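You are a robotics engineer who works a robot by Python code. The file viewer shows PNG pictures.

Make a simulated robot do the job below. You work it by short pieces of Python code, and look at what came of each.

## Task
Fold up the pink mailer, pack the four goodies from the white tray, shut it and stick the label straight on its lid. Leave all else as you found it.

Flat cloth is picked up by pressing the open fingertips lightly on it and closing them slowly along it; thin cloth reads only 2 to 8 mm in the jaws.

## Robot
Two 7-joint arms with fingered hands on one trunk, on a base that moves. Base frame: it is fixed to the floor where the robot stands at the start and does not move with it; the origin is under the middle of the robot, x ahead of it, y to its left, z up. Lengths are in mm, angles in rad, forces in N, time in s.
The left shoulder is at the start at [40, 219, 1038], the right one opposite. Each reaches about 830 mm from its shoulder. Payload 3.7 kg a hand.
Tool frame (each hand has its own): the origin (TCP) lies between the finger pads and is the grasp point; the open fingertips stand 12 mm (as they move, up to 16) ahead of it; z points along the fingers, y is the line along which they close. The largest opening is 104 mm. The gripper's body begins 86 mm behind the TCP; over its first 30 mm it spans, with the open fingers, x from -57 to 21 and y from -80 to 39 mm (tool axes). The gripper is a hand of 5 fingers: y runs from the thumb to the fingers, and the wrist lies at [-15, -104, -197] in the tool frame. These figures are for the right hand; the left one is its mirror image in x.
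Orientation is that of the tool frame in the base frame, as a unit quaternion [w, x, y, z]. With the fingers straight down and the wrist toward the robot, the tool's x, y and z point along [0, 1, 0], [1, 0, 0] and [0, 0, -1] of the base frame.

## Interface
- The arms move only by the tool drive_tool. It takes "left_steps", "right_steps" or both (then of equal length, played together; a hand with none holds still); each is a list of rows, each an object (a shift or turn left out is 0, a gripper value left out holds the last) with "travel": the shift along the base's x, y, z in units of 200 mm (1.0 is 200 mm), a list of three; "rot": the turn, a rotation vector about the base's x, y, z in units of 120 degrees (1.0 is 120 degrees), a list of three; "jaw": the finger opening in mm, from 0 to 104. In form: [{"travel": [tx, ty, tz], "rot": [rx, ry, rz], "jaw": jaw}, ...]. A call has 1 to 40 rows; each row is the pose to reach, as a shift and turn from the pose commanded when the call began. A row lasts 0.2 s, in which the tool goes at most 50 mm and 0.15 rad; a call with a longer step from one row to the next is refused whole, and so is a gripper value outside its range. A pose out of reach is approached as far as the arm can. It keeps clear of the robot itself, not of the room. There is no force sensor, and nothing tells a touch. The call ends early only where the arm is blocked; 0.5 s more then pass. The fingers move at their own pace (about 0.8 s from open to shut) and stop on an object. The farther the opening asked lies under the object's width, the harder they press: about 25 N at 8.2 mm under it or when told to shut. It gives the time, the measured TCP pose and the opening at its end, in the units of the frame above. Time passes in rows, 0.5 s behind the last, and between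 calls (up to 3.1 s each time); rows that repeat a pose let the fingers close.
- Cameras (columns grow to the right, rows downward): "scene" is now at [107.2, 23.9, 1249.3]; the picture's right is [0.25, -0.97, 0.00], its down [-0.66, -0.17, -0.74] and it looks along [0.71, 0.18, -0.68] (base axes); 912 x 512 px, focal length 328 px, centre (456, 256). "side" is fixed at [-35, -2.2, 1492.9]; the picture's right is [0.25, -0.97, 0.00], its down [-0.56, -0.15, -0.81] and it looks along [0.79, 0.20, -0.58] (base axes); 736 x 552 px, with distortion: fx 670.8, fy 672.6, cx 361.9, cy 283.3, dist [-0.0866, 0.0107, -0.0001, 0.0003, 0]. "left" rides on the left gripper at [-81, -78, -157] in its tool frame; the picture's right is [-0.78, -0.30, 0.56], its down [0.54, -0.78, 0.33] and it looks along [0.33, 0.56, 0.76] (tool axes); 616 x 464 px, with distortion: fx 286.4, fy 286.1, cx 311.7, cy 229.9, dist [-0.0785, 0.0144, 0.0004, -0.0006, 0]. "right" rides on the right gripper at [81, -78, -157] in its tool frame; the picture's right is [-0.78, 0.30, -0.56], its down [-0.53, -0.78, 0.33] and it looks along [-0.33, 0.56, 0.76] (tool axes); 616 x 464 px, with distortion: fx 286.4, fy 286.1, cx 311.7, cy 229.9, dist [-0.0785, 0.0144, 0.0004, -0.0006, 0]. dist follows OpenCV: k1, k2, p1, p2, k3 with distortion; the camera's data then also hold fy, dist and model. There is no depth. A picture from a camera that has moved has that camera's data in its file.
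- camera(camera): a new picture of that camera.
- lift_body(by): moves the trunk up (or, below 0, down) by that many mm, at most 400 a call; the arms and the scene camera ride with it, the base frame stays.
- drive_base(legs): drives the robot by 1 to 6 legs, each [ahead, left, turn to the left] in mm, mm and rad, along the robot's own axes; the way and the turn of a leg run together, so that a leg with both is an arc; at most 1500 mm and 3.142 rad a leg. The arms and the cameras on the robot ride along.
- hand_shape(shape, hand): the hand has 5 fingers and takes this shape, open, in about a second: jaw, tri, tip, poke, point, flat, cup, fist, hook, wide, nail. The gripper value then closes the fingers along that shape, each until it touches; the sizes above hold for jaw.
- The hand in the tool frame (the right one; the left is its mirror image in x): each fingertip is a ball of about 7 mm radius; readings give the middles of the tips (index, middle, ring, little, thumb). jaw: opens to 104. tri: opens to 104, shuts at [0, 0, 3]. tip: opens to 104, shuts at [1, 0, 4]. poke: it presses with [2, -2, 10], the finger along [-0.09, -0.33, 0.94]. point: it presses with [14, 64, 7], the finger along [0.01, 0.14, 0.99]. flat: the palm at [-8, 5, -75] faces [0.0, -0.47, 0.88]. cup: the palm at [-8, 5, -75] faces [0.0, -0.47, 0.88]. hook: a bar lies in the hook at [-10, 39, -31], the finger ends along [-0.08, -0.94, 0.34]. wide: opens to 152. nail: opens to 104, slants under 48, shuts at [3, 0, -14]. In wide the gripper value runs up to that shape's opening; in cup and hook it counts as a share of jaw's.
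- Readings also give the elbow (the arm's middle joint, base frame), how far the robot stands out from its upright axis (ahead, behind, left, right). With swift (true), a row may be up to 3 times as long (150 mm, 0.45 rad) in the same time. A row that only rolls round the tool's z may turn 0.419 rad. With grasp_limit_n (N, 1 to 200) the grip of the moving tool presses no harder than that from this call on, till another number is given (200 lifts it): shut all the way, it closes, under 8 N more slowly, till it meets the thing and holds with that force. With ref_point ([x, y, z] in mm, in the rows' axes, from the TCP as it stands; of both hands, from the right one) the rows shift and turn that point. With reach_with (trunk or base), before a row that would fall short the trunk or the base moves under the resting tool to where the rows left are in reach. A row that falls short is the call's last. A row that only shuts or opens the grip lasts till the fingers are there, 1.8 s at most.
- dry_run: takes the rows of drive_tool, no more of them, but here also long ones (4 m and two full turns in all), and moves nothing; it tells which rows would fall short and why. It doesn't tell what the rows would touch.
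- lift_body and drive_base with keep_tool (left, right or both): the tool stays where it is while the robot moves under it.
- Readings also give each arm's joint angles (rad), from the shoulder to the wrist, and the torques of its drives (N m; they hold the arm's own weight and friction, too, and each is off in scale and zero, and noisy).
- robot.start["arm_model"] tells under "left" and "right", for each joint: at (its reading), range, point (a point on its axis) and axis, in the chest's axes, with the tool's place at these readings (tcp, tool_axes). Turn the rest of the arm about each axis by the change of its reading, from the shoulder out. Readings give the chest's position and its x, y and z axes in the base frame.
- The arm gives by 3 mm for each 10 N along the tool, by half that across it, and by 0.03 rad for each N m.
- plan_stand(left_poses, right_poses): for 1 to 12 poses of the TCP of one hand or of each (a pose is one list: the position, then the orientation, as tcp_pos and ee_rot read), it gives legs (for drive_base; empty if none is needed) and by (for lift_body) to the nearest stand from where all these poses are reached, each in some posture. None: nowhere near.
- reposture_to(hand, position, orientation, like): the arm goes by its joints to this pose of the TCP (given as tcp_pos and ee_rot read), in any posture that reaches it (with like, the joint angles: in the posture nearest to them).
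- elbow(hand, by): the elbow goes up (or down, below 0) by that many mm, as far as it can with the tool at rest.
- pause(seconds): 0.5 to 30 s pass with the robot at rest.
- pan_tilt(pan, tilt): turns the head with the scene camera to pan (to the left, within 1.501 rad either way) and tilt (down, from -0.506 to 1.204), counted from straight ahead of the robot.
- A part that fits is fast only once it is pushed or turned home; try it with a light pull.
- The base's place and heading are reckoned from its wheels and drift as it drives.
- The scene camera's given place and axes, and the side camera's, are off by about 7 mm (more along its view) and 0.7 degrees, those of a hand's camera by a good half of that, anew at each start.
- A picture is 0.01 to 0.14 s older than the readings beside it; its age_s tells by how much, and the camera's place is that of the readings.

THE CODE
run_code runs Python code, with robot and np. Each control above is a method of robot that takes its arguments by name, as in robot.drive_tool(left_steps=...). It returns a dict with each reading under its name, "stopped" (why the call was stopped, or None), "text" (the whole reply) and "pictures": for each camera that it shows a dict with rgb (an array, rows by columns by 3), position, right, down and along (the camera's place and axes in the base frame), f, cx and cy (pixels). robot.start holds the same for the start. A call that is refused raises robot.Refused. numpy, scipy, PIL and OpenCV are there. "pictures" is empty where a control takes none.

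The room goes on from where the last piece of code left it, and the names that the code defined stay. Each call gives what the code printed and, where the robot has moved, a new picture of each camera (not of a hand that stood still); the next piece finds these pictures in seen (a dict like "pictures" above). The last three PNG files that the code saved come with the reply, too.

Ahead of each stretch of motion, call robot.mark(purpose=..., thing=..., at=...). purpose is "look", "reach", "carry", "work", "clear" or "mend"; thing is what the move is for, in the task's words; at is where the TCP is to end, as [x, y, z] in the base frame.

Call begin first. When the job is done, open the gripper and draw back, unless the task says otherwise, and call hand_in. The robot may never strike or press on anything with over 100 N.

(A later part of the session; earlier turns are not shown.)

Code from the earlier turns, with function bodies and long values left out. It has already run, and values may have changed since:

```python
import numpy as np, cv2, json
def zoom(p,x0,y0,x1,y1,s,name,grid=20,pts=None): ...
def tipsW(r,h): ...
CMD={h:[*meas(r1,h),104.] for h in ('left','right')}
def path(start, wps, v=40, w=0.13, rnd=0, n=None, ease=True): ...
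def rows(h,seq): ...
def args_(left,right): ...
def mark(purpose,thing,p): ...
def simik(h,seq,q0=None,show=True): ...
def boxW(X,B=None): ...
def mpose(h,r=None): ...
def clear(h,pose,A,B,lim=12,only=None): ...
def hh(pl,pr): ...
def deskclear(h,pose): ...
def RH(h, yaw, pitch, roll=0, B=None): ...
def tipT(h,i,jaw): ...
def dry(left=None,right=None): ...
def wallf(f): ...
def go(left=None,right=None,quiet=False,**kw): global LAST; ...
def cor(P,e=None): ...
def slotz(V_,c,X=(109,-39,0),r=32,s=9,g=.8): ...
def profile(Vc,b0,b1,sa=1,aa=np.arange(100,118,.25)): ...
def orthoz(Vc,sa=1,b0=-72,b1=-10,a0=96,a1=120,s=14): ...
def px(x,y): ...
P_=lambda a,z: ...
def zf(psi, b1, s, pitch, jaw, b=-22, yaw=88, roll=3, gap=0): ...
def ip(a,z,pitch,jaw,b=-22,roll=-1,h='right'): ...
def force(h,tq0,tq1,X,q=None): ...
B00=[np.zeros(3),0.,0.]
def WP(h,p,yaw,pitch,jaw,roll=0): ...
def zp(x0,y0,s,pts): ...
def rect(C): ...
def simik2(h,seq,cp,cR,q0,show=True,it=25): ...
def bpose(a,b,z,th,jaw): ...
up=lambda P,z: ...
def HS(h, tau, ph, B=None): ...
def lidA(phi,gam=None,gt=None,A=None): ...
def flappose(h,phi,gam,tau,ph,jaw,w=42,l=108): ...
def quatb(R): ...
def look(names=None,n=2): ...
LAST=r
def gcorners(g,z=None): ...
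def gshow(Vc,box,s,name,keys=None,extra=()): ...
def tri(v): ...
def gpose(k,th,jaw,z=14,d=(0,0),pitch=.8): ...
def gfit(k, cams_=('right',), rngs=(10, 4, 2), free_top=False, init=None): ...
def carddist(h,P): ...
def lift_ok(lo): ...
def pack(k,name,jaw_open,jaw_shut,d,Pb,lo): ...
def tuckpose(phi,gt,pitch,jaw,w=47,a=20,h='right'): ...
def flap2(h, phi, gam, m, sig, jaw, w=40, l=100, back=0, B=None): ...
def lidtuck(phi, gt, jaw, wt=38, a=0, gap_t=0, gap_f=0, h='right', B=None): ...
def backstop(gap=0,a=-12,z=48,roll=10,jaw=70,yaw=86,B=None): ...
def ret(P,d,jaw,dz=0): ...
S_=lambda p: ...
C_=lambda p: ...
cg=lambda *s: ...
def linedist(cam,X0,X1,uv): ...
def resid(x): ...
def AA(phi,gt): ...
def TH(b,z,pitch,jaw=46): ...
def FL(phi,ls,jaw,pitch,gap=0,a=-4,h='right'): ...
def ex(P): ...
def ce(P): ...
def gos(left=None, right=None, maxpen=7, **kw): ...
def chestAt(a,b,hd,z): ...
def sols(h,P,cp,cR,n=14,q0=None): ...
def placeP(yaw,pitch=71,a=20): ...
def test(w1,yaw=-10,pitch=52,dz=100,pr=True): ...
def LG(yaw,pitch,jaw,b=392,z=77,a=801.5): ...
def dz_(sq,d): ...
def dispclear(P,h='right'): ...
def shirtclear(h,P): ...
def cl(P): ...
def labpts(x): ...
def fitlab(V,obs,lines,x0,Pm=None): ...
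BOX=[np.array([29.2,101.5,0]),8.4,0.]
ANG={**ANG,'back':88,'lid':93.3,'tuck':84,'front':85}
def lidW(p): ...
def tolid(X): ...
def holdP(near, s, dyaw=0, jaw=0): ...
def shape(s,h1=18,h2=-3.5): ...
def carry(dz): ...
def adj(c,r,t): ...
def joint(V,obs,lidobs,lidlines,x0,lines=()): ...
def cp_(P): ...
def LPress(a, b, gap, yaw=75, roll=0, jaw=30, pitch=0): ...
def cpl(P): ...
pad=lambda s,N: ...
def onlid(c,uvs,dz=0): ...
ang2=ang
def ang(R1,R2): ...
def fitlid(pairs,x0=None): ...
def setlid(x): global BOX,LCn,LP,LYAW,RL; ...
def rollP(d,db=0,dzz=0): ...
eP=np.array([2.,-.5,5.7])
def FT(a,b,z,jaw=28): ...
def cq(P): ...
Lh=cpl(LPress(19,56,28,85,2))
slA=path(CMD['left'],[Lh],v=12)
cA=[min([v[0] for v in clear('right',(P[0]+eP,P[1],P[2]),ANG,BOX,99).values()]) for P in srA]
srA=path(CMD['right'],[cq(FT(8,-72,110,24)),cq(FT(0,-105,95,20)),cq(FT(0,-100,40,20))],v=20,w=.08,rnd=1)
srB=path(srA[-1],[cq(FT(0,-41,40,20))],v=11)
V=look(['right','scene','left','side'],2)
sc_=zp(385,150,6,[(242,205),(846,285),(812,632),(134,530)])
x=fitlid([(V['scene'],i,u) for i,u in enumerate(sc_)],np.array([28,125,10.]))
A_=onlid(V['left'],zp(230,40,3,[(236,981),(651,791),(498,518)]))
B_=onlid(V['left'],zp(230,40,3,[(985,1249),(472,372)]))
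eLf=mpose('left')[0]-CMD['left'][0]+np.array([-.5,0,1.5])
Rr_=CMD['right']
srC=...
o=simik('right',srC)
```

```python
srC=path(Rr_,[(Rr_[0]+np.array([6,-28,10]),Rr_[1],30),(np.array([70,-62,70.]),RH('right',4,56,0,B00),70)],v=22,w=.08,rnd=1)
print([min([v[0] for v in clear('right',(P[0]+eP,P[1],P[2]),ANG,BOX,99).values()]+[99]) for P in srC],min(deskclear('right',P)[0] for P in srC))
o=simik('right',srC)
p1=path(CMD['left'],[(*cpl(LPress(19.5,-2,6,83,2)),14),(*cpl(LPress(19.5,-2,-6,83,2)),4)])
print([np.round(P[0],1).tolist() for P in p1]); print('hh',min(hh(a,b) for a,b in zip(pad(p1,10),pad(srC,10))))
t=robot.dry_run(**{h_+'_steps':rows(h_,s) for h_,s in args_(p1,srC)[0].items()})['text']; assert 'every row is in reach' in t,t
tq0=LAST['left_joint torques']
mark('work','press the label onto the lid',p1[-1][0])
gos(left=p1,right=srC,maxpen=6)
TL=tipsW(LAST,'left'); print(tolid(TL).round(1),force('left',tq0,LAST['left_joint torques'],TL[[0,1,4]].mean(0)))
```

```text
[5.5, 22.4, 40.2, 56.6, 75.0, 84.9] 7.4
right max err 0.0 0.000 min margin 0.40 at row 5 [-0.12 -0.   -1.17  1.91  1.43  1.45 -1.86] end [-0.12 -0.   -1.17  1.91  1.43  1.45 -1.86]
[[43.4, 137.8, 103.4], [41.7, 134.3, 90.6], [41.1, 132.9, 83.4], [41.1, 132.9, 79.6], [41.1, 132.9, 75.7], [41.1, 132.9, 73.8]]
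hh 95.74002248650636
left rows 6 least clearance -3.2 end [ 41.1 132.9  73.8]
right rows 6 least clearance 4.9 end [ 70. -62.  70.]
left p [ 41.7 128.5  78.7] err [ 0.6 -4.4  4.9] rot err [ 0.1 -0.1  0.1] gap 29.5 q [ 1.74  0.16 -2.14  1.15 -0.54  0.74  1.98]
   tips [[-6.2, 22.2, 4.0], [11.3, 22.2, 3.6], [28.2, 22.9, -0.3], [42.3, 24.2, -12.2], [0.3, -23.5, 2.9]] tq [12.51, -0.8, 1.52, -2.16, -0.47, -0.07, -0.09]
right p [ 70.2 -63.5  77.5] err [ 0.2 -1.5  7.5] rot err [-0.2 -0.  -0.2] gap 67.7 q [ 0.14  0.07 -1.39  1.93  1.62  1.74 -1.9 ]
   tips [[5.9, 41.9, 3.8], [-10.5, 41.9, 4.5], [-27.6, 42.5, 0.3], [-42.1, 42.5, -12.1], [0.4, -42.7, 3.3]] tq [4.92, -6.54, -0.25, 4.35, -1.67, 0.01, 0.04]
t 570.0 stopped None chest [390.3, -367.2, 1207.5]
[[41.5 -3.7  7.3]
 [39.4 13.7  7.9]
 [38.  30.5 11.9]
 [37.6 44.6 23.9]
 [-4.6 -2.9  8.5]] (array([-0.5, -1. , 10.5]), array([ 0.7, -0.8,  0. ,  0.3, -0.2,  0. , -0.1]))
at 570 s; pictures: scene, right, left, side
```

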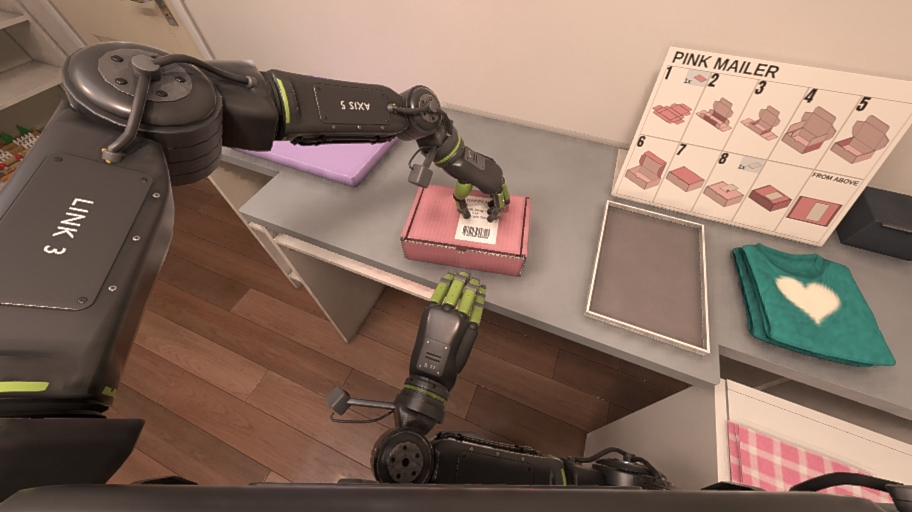

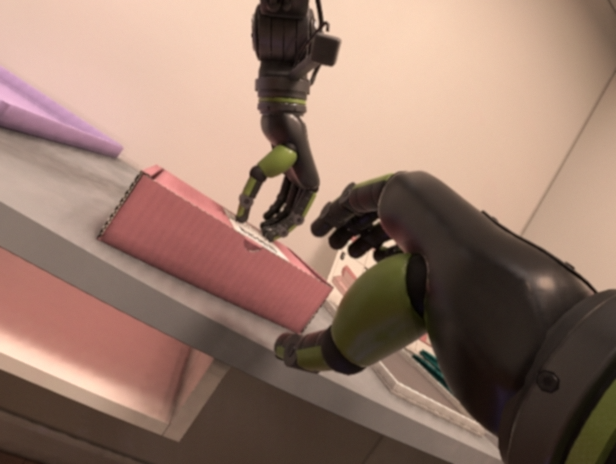

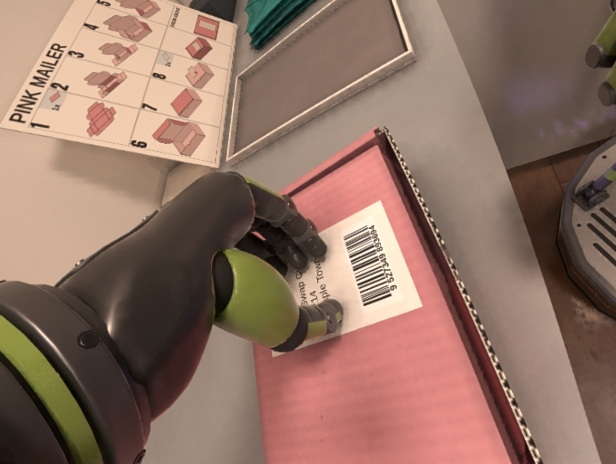

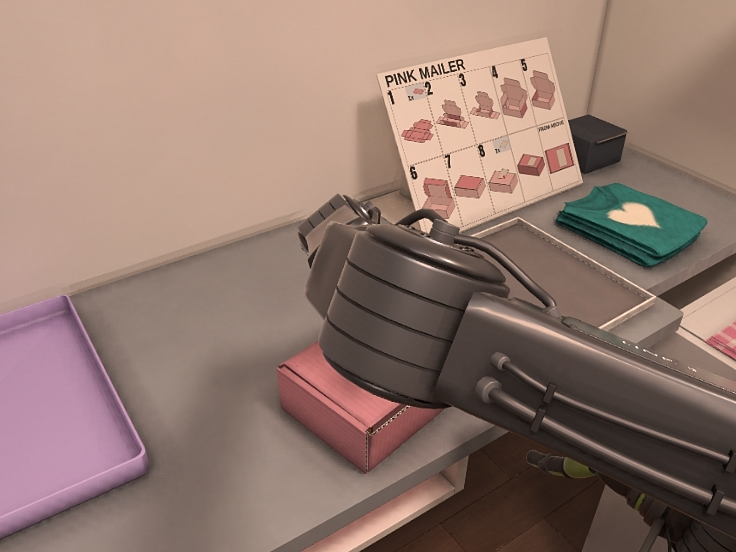

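```python
p2=[cpl(LPress(19.5,-2,1,83,2)),cpl(LPress(19.5,-6,10,83,2)),cpl(LPress(19.5,-24,13,83,2)),cpl(LPress(19.5,-39,9,83,2)),cpl(LPress(19.5,-41,2,83,2)),cpl(LPress(19.5,-41,-3,83,2)),cpl(LPress(19.5,-41,-7,83,2))]
print([np.round(P[0],1).tolist() for P in p2],round(hh(p2[-1],mpose('right'))))
t=robot.dry_run(left_steps=rows('left',p2))['text']; assert 'every row is in reach' in t,t
mark('work','press the label onto the lid',p2[-1][0])
gos(left=p2,maxpen=7)
TL=tipsW(LAST,'left'); print(tolid(TL).round(1),force('left',tq0,LAST['left_joint torques'],TL[[0,1,4]].mean(0)))
```

```text
[[41.1, 132.9, 80.8], [41.9, 129.0, 89.7], [45.7, 111.4, 92.2], [48.9, 96.8, 87.7], [49.3, 94.8, 80.7], [49.3, 94.8, 75.7], [49.3, 94.8, 71.7]] 95
left rows 7 least clearance -4.5 end [49.3 94.8 71.7]
left p [50.4 89.7 77.1] err [ 1.1 -5.1  5.4] rot err [ 0.2 -0.   0. ] gap 29.3 q [ 1.81  0.22 -2.19  1.38 -0.57  0.61  2.06]
   tips [[-6.2, 22.2, 4.0], [11.3, 22.2, 3.6], [28.2, 22.9, -0.3], [42.3, 24.2, -12.2], [0.3, -23.5, 2.9]] tq [10.35, -1.11, 2.17, -2.91, -0.35, -0.49, -0.18]
right p [ 71.2 -64.9  77.1] err [ 1.2 -2.9  7.1] rot err [-0.1 -0.  -0.1] gap 68.0 q [ 0.14  0.07 -1.4   1.93  1.62  1.74 -1.9 ]
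   tips [[5.9, 41.9, 3.8], [-10.5, 41.9, 4.5], [-27.6, 42.5, 0.3], [-42.6, 42.3, -11.7], [0.4, -42.7, 3.3]] tq [5.37, -5.61, 0.2, 4.08, -1.49, -0.18, 0.12]
t 571.6 stopped None chest [389.9, -367.7, 1207.6]
[[ 41.8 -43.5   6.9]
 [ 39.7 -26.1   7.4]
 [ 38.4  -9.3  11.5]
 [ 38.    4.8  23.5]
 [ -4.3 -42.6   8.2]] (array([-3.5, -3.5, 14. ]), array([-0.8,  0.1,  0.7, -0.2, -0.1,  0.1, -0.1]))
at 572 s; pictures: scene, left, side
```

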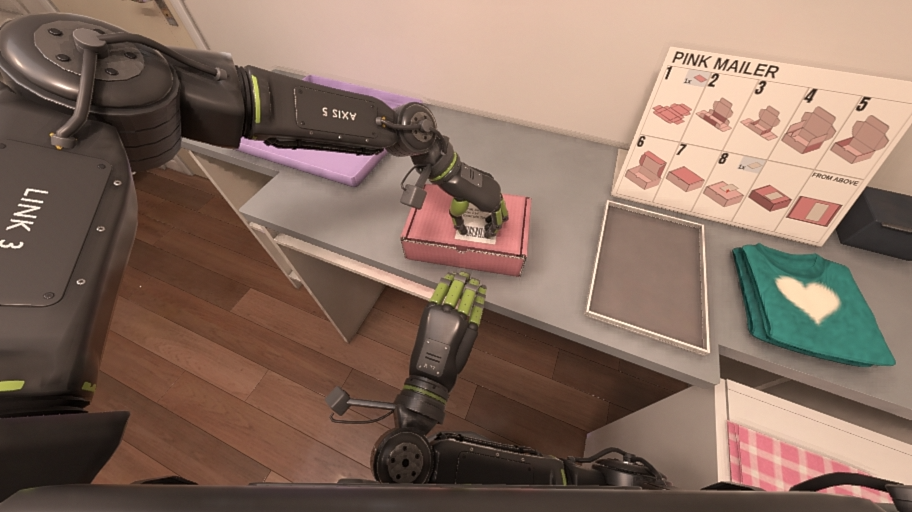

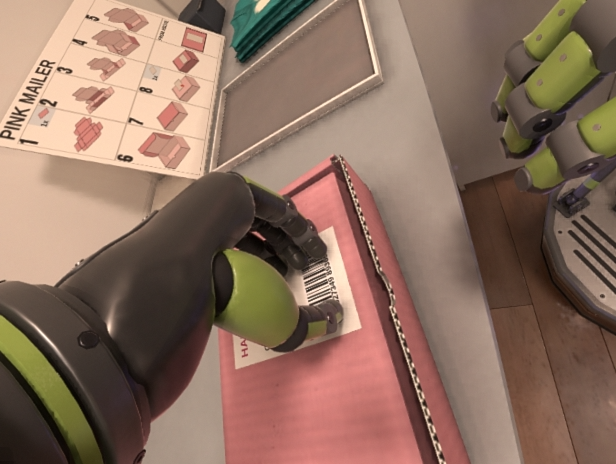

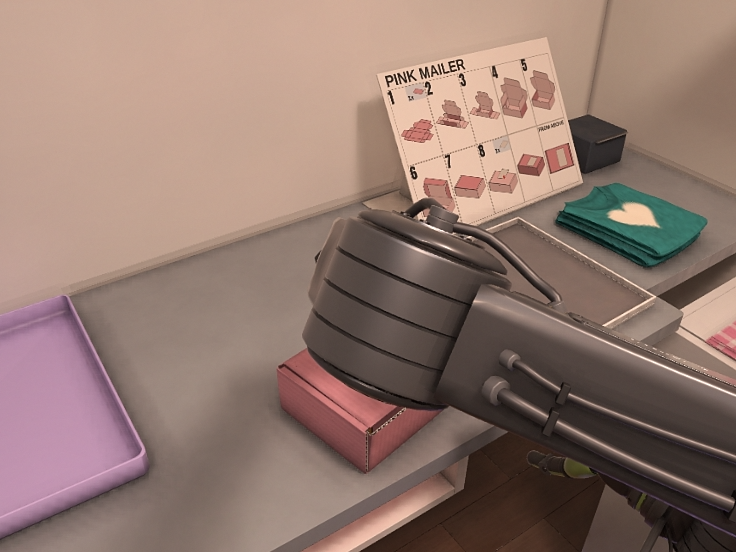

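```python
L0=CMD['left']
lz=path(L0,[(L0[0]+np.array([-4,0,45]),L0[1],32),(np.array([-40,90,190.]),RH('left',82,0,6,B00),55),(np.array([-140,80,225.]),RH('left',76,0,8,B00),70)],v=32,w=.1,rnd=1)
simik('left',lz)
t=robot.dry_run(left_steps=rows('left',lz))['text']; assert 'every row is in reach' in t,t
mark('clear','pink mailer',lz[-1][0])
gos(left=lz)
V=look(['scene','left','right','side'],3); VK=V
zoom(V['scene'],385,160,555,290,7,'a.png',10)
zoom(V['left'],300,20,560,300,4,'b.png',20)
```

```text
left max err 0.0 0.000 min margin 0.43 at row 0 [ 1.79  0.25 -2.13  1.36 -0.64  0.67  2.09] end [ 1.78  0.63 -1.68  1.19 -0.87  1.28  1.88]
left rows 10 least clearance 10.0 end [-140.   80.  225.]
left p [-139.2   74.   224.2] err [ 0.8 -6.  -0.8] rot err [ 0.2 -0.1  0.2] gap 68.6 q [ 1.98  0.61 -2.04  1.25 -0.59  1.14  1.76]
   tips [[-6.0, 41.5, 4.5], [11.7, 40.7, 4.2], [28.6, 42.2, 1.2], [42.0, 43.9, -13.3], [0.6, -42.6, 3.4]] tq [14.85, -2.24, 5.22, -3.29, 0.52, -0.32, 0.01]
right p [ 70.7 -64.1  75.8] err [ 0.7 -2.1  5.8] rot err [-0.3  0.  -0. ] gap 68.0 q [ 0.14  0.07 -1.4   1.93  1.62  1.74 -1.89]
   tips [[5.9, 41.9, 3.8], [-10.5, 41.9, 4.5], [-27.6, 42.5, 0.3], [-42.6, 42.3, -11.7], [0.4, -42.7, 3.3]] tq [4.64, -5.33, -0.26, 4.4, -1.6, -0.01, 0.03]
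t 574.1 stopped None chest [388.5, -365.2, 1209.4]
at 574 s; pictures: scene, left, side, a.png, b.png
```

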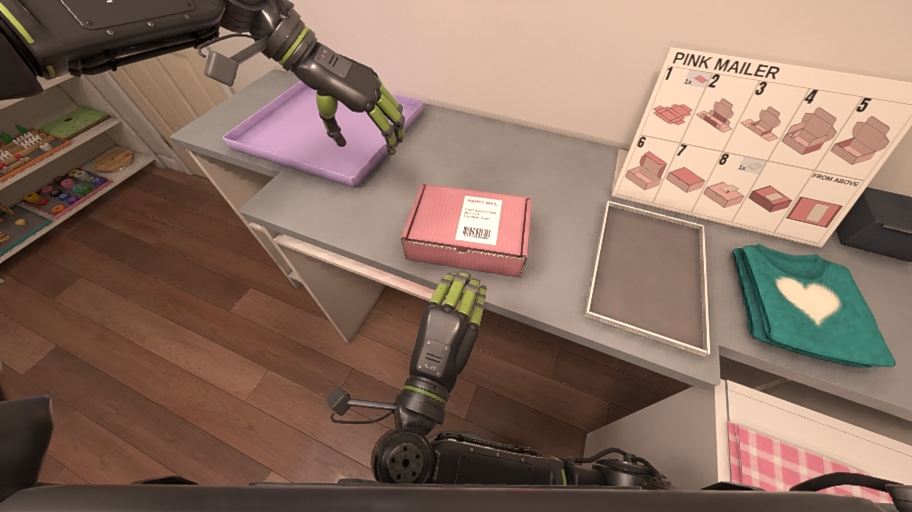

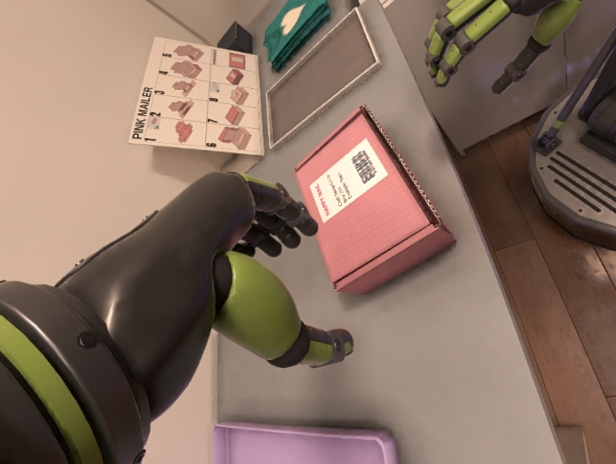

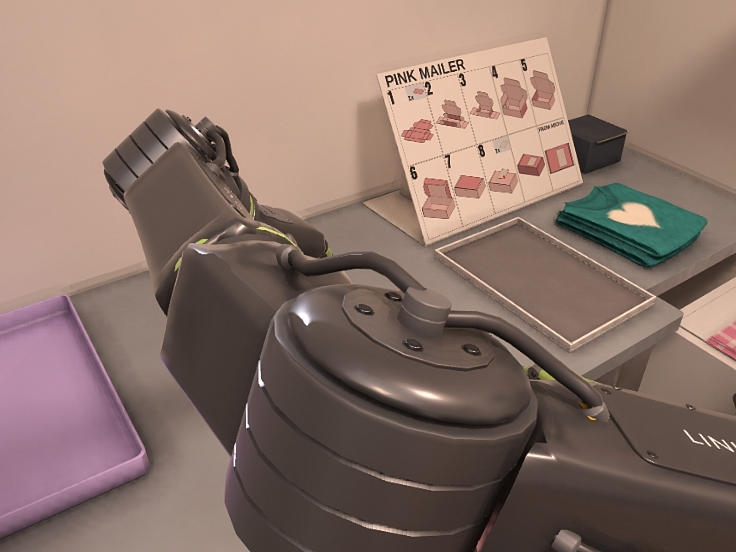

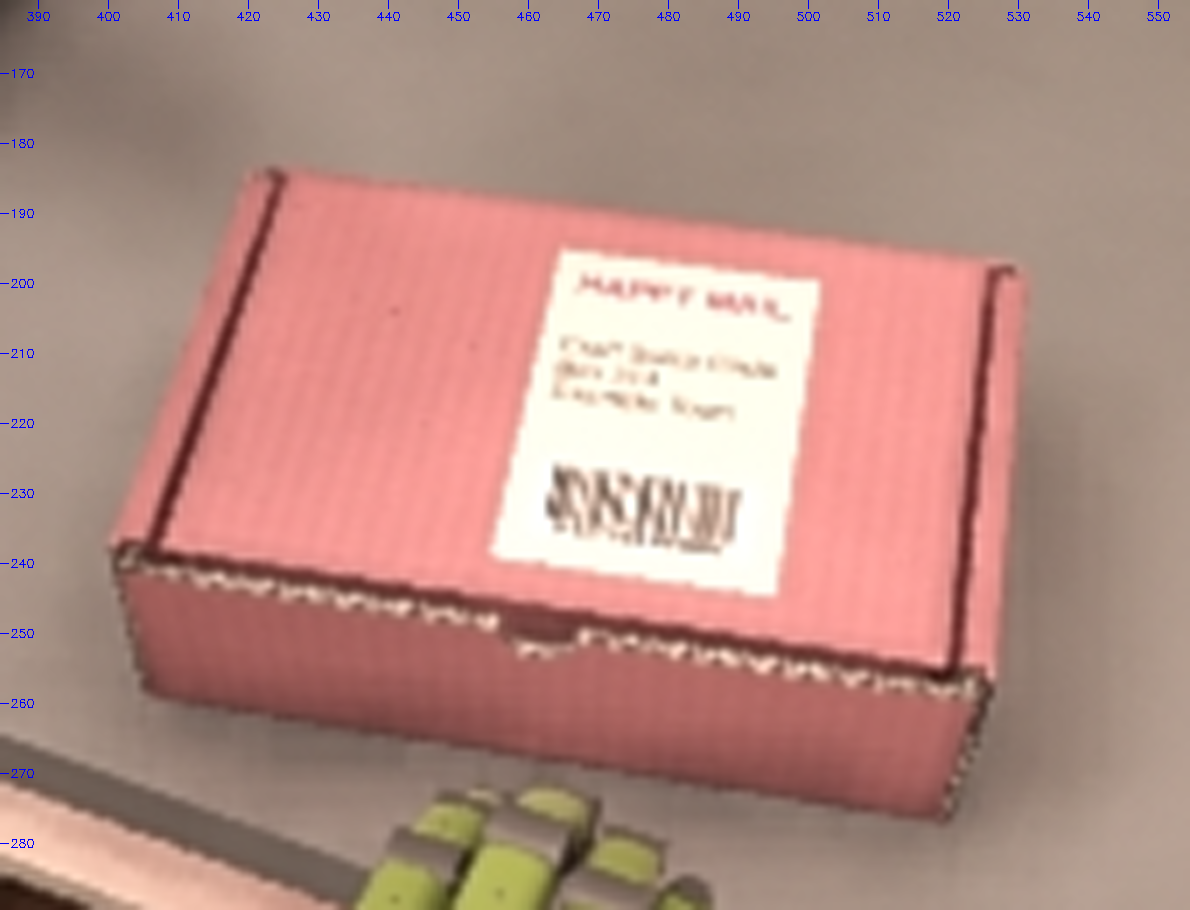

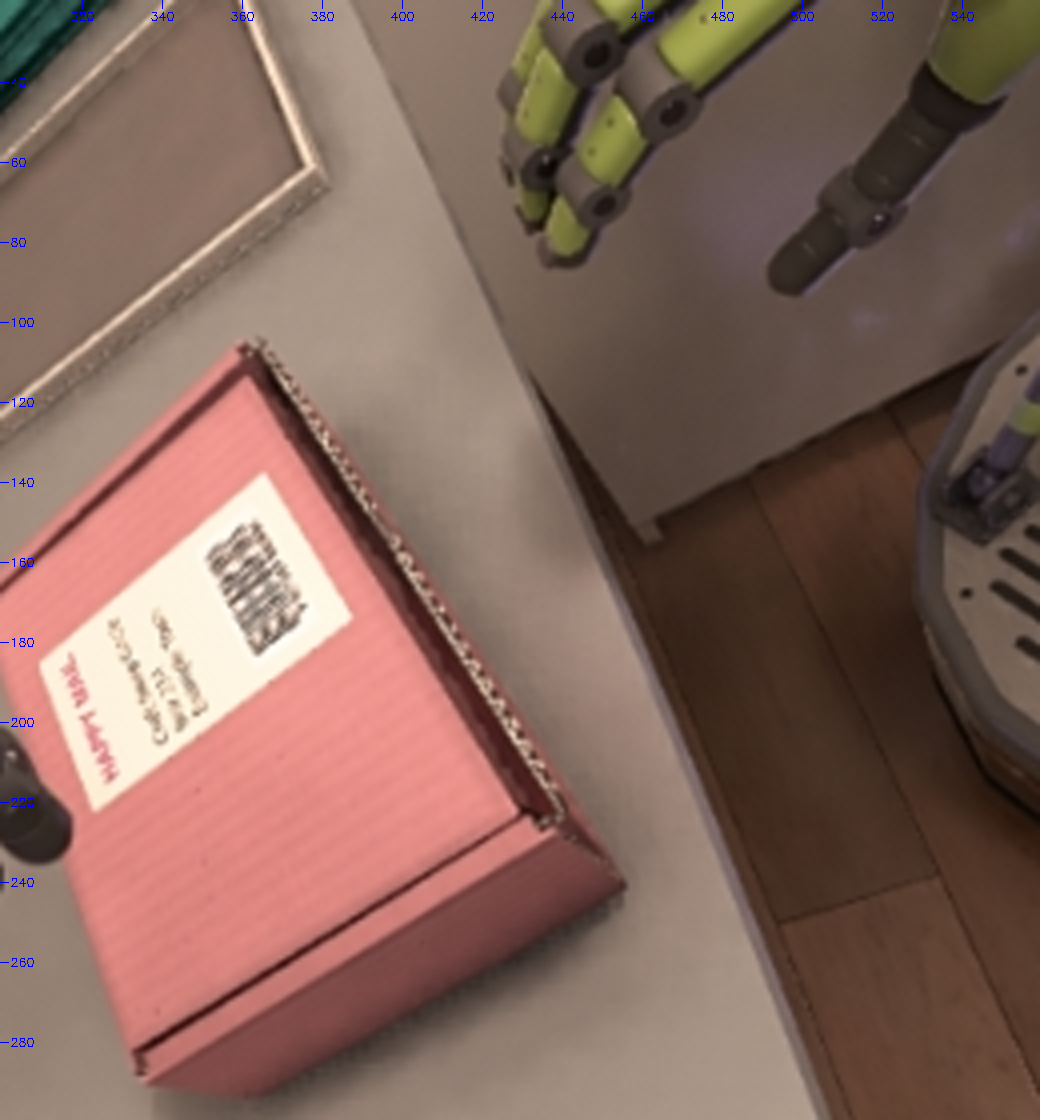

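```python
sc_=zp(385,160,7,[(289,175),(992,266),(947,668),(162,550)])
x=fitlid([(V['scene'],i,u) for i,u in enumerate(sc_)]); setlid(x)
A_=onlid(V['scene'],zp(385,160,7,[(560,246),(821,281),(777,597),(489,554)])); print(A_.round(1),ang2(A_[[0,1]]),ang2(A_[[3,2]]),ang2(A_[[3,0]]),ang2(A_[[2,1]]),A_.mean(0).round(1))
lf_=zp(300,20,4,[(138,1050),(0,0),(246,375),(520,808)])
for i in (0,2,3): print(tolid(tri([(V['scene'],sc_[i]),(V['left'],lf_[i])])).round(1))
for h_ in ('left','right'): print(h_,min(v[0] for v in clear(h_,mpose(h_),ANG,BOX,999).values()),deskclear(h_,mpose(h_)))
from PIL import Image
s0_=robot.start['pictures']['side']['rgb']; s1_=V['side']['rgb']
Image.fromarray(np.hstack([np.asarray(s0_).astype(np.uint8),np.asarray(s1_).astype(np.uint8)])).save('a.png')
```

```text
lid [ 23.4 125.2  12. ] [-0.1  0.2 -0.2  0.4  0.4 -0.2 -0.2 -0.4]
[[-19.7  57.8   0. ]
 [ 57.6  57.8  -0. ]
 [ 59.  -57.6   0. ]
 [-18.4 -57.6  -0. ]] -0.0 0.0 90.6 90.7 [19.6  0.1 -0. ]
[-106.5   72.9   -2.2]
[105.2 -70.   -2.9]
[-105.4  -71.3   -1.3]
left 144.3 (214.3, (-6, 41, 4))
right 86.2 (87.1, (0, -41, 3))
at 574 s; pictures: a.png
```

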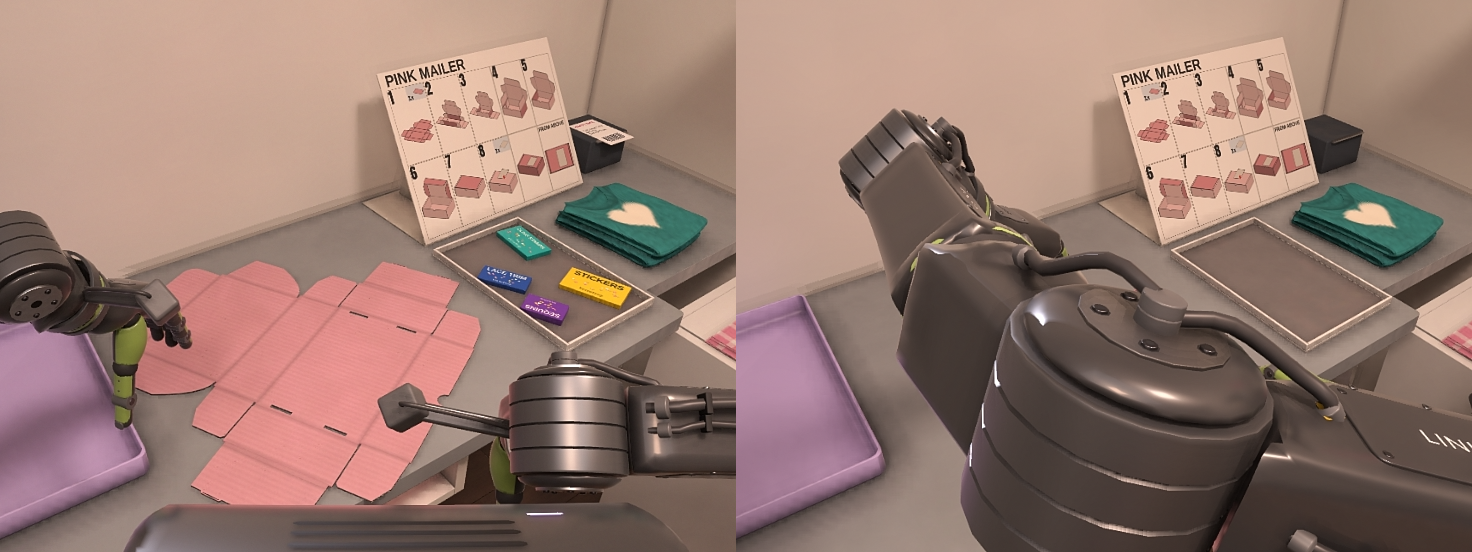

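Request:
hand_in()

```text
Handed in.
```

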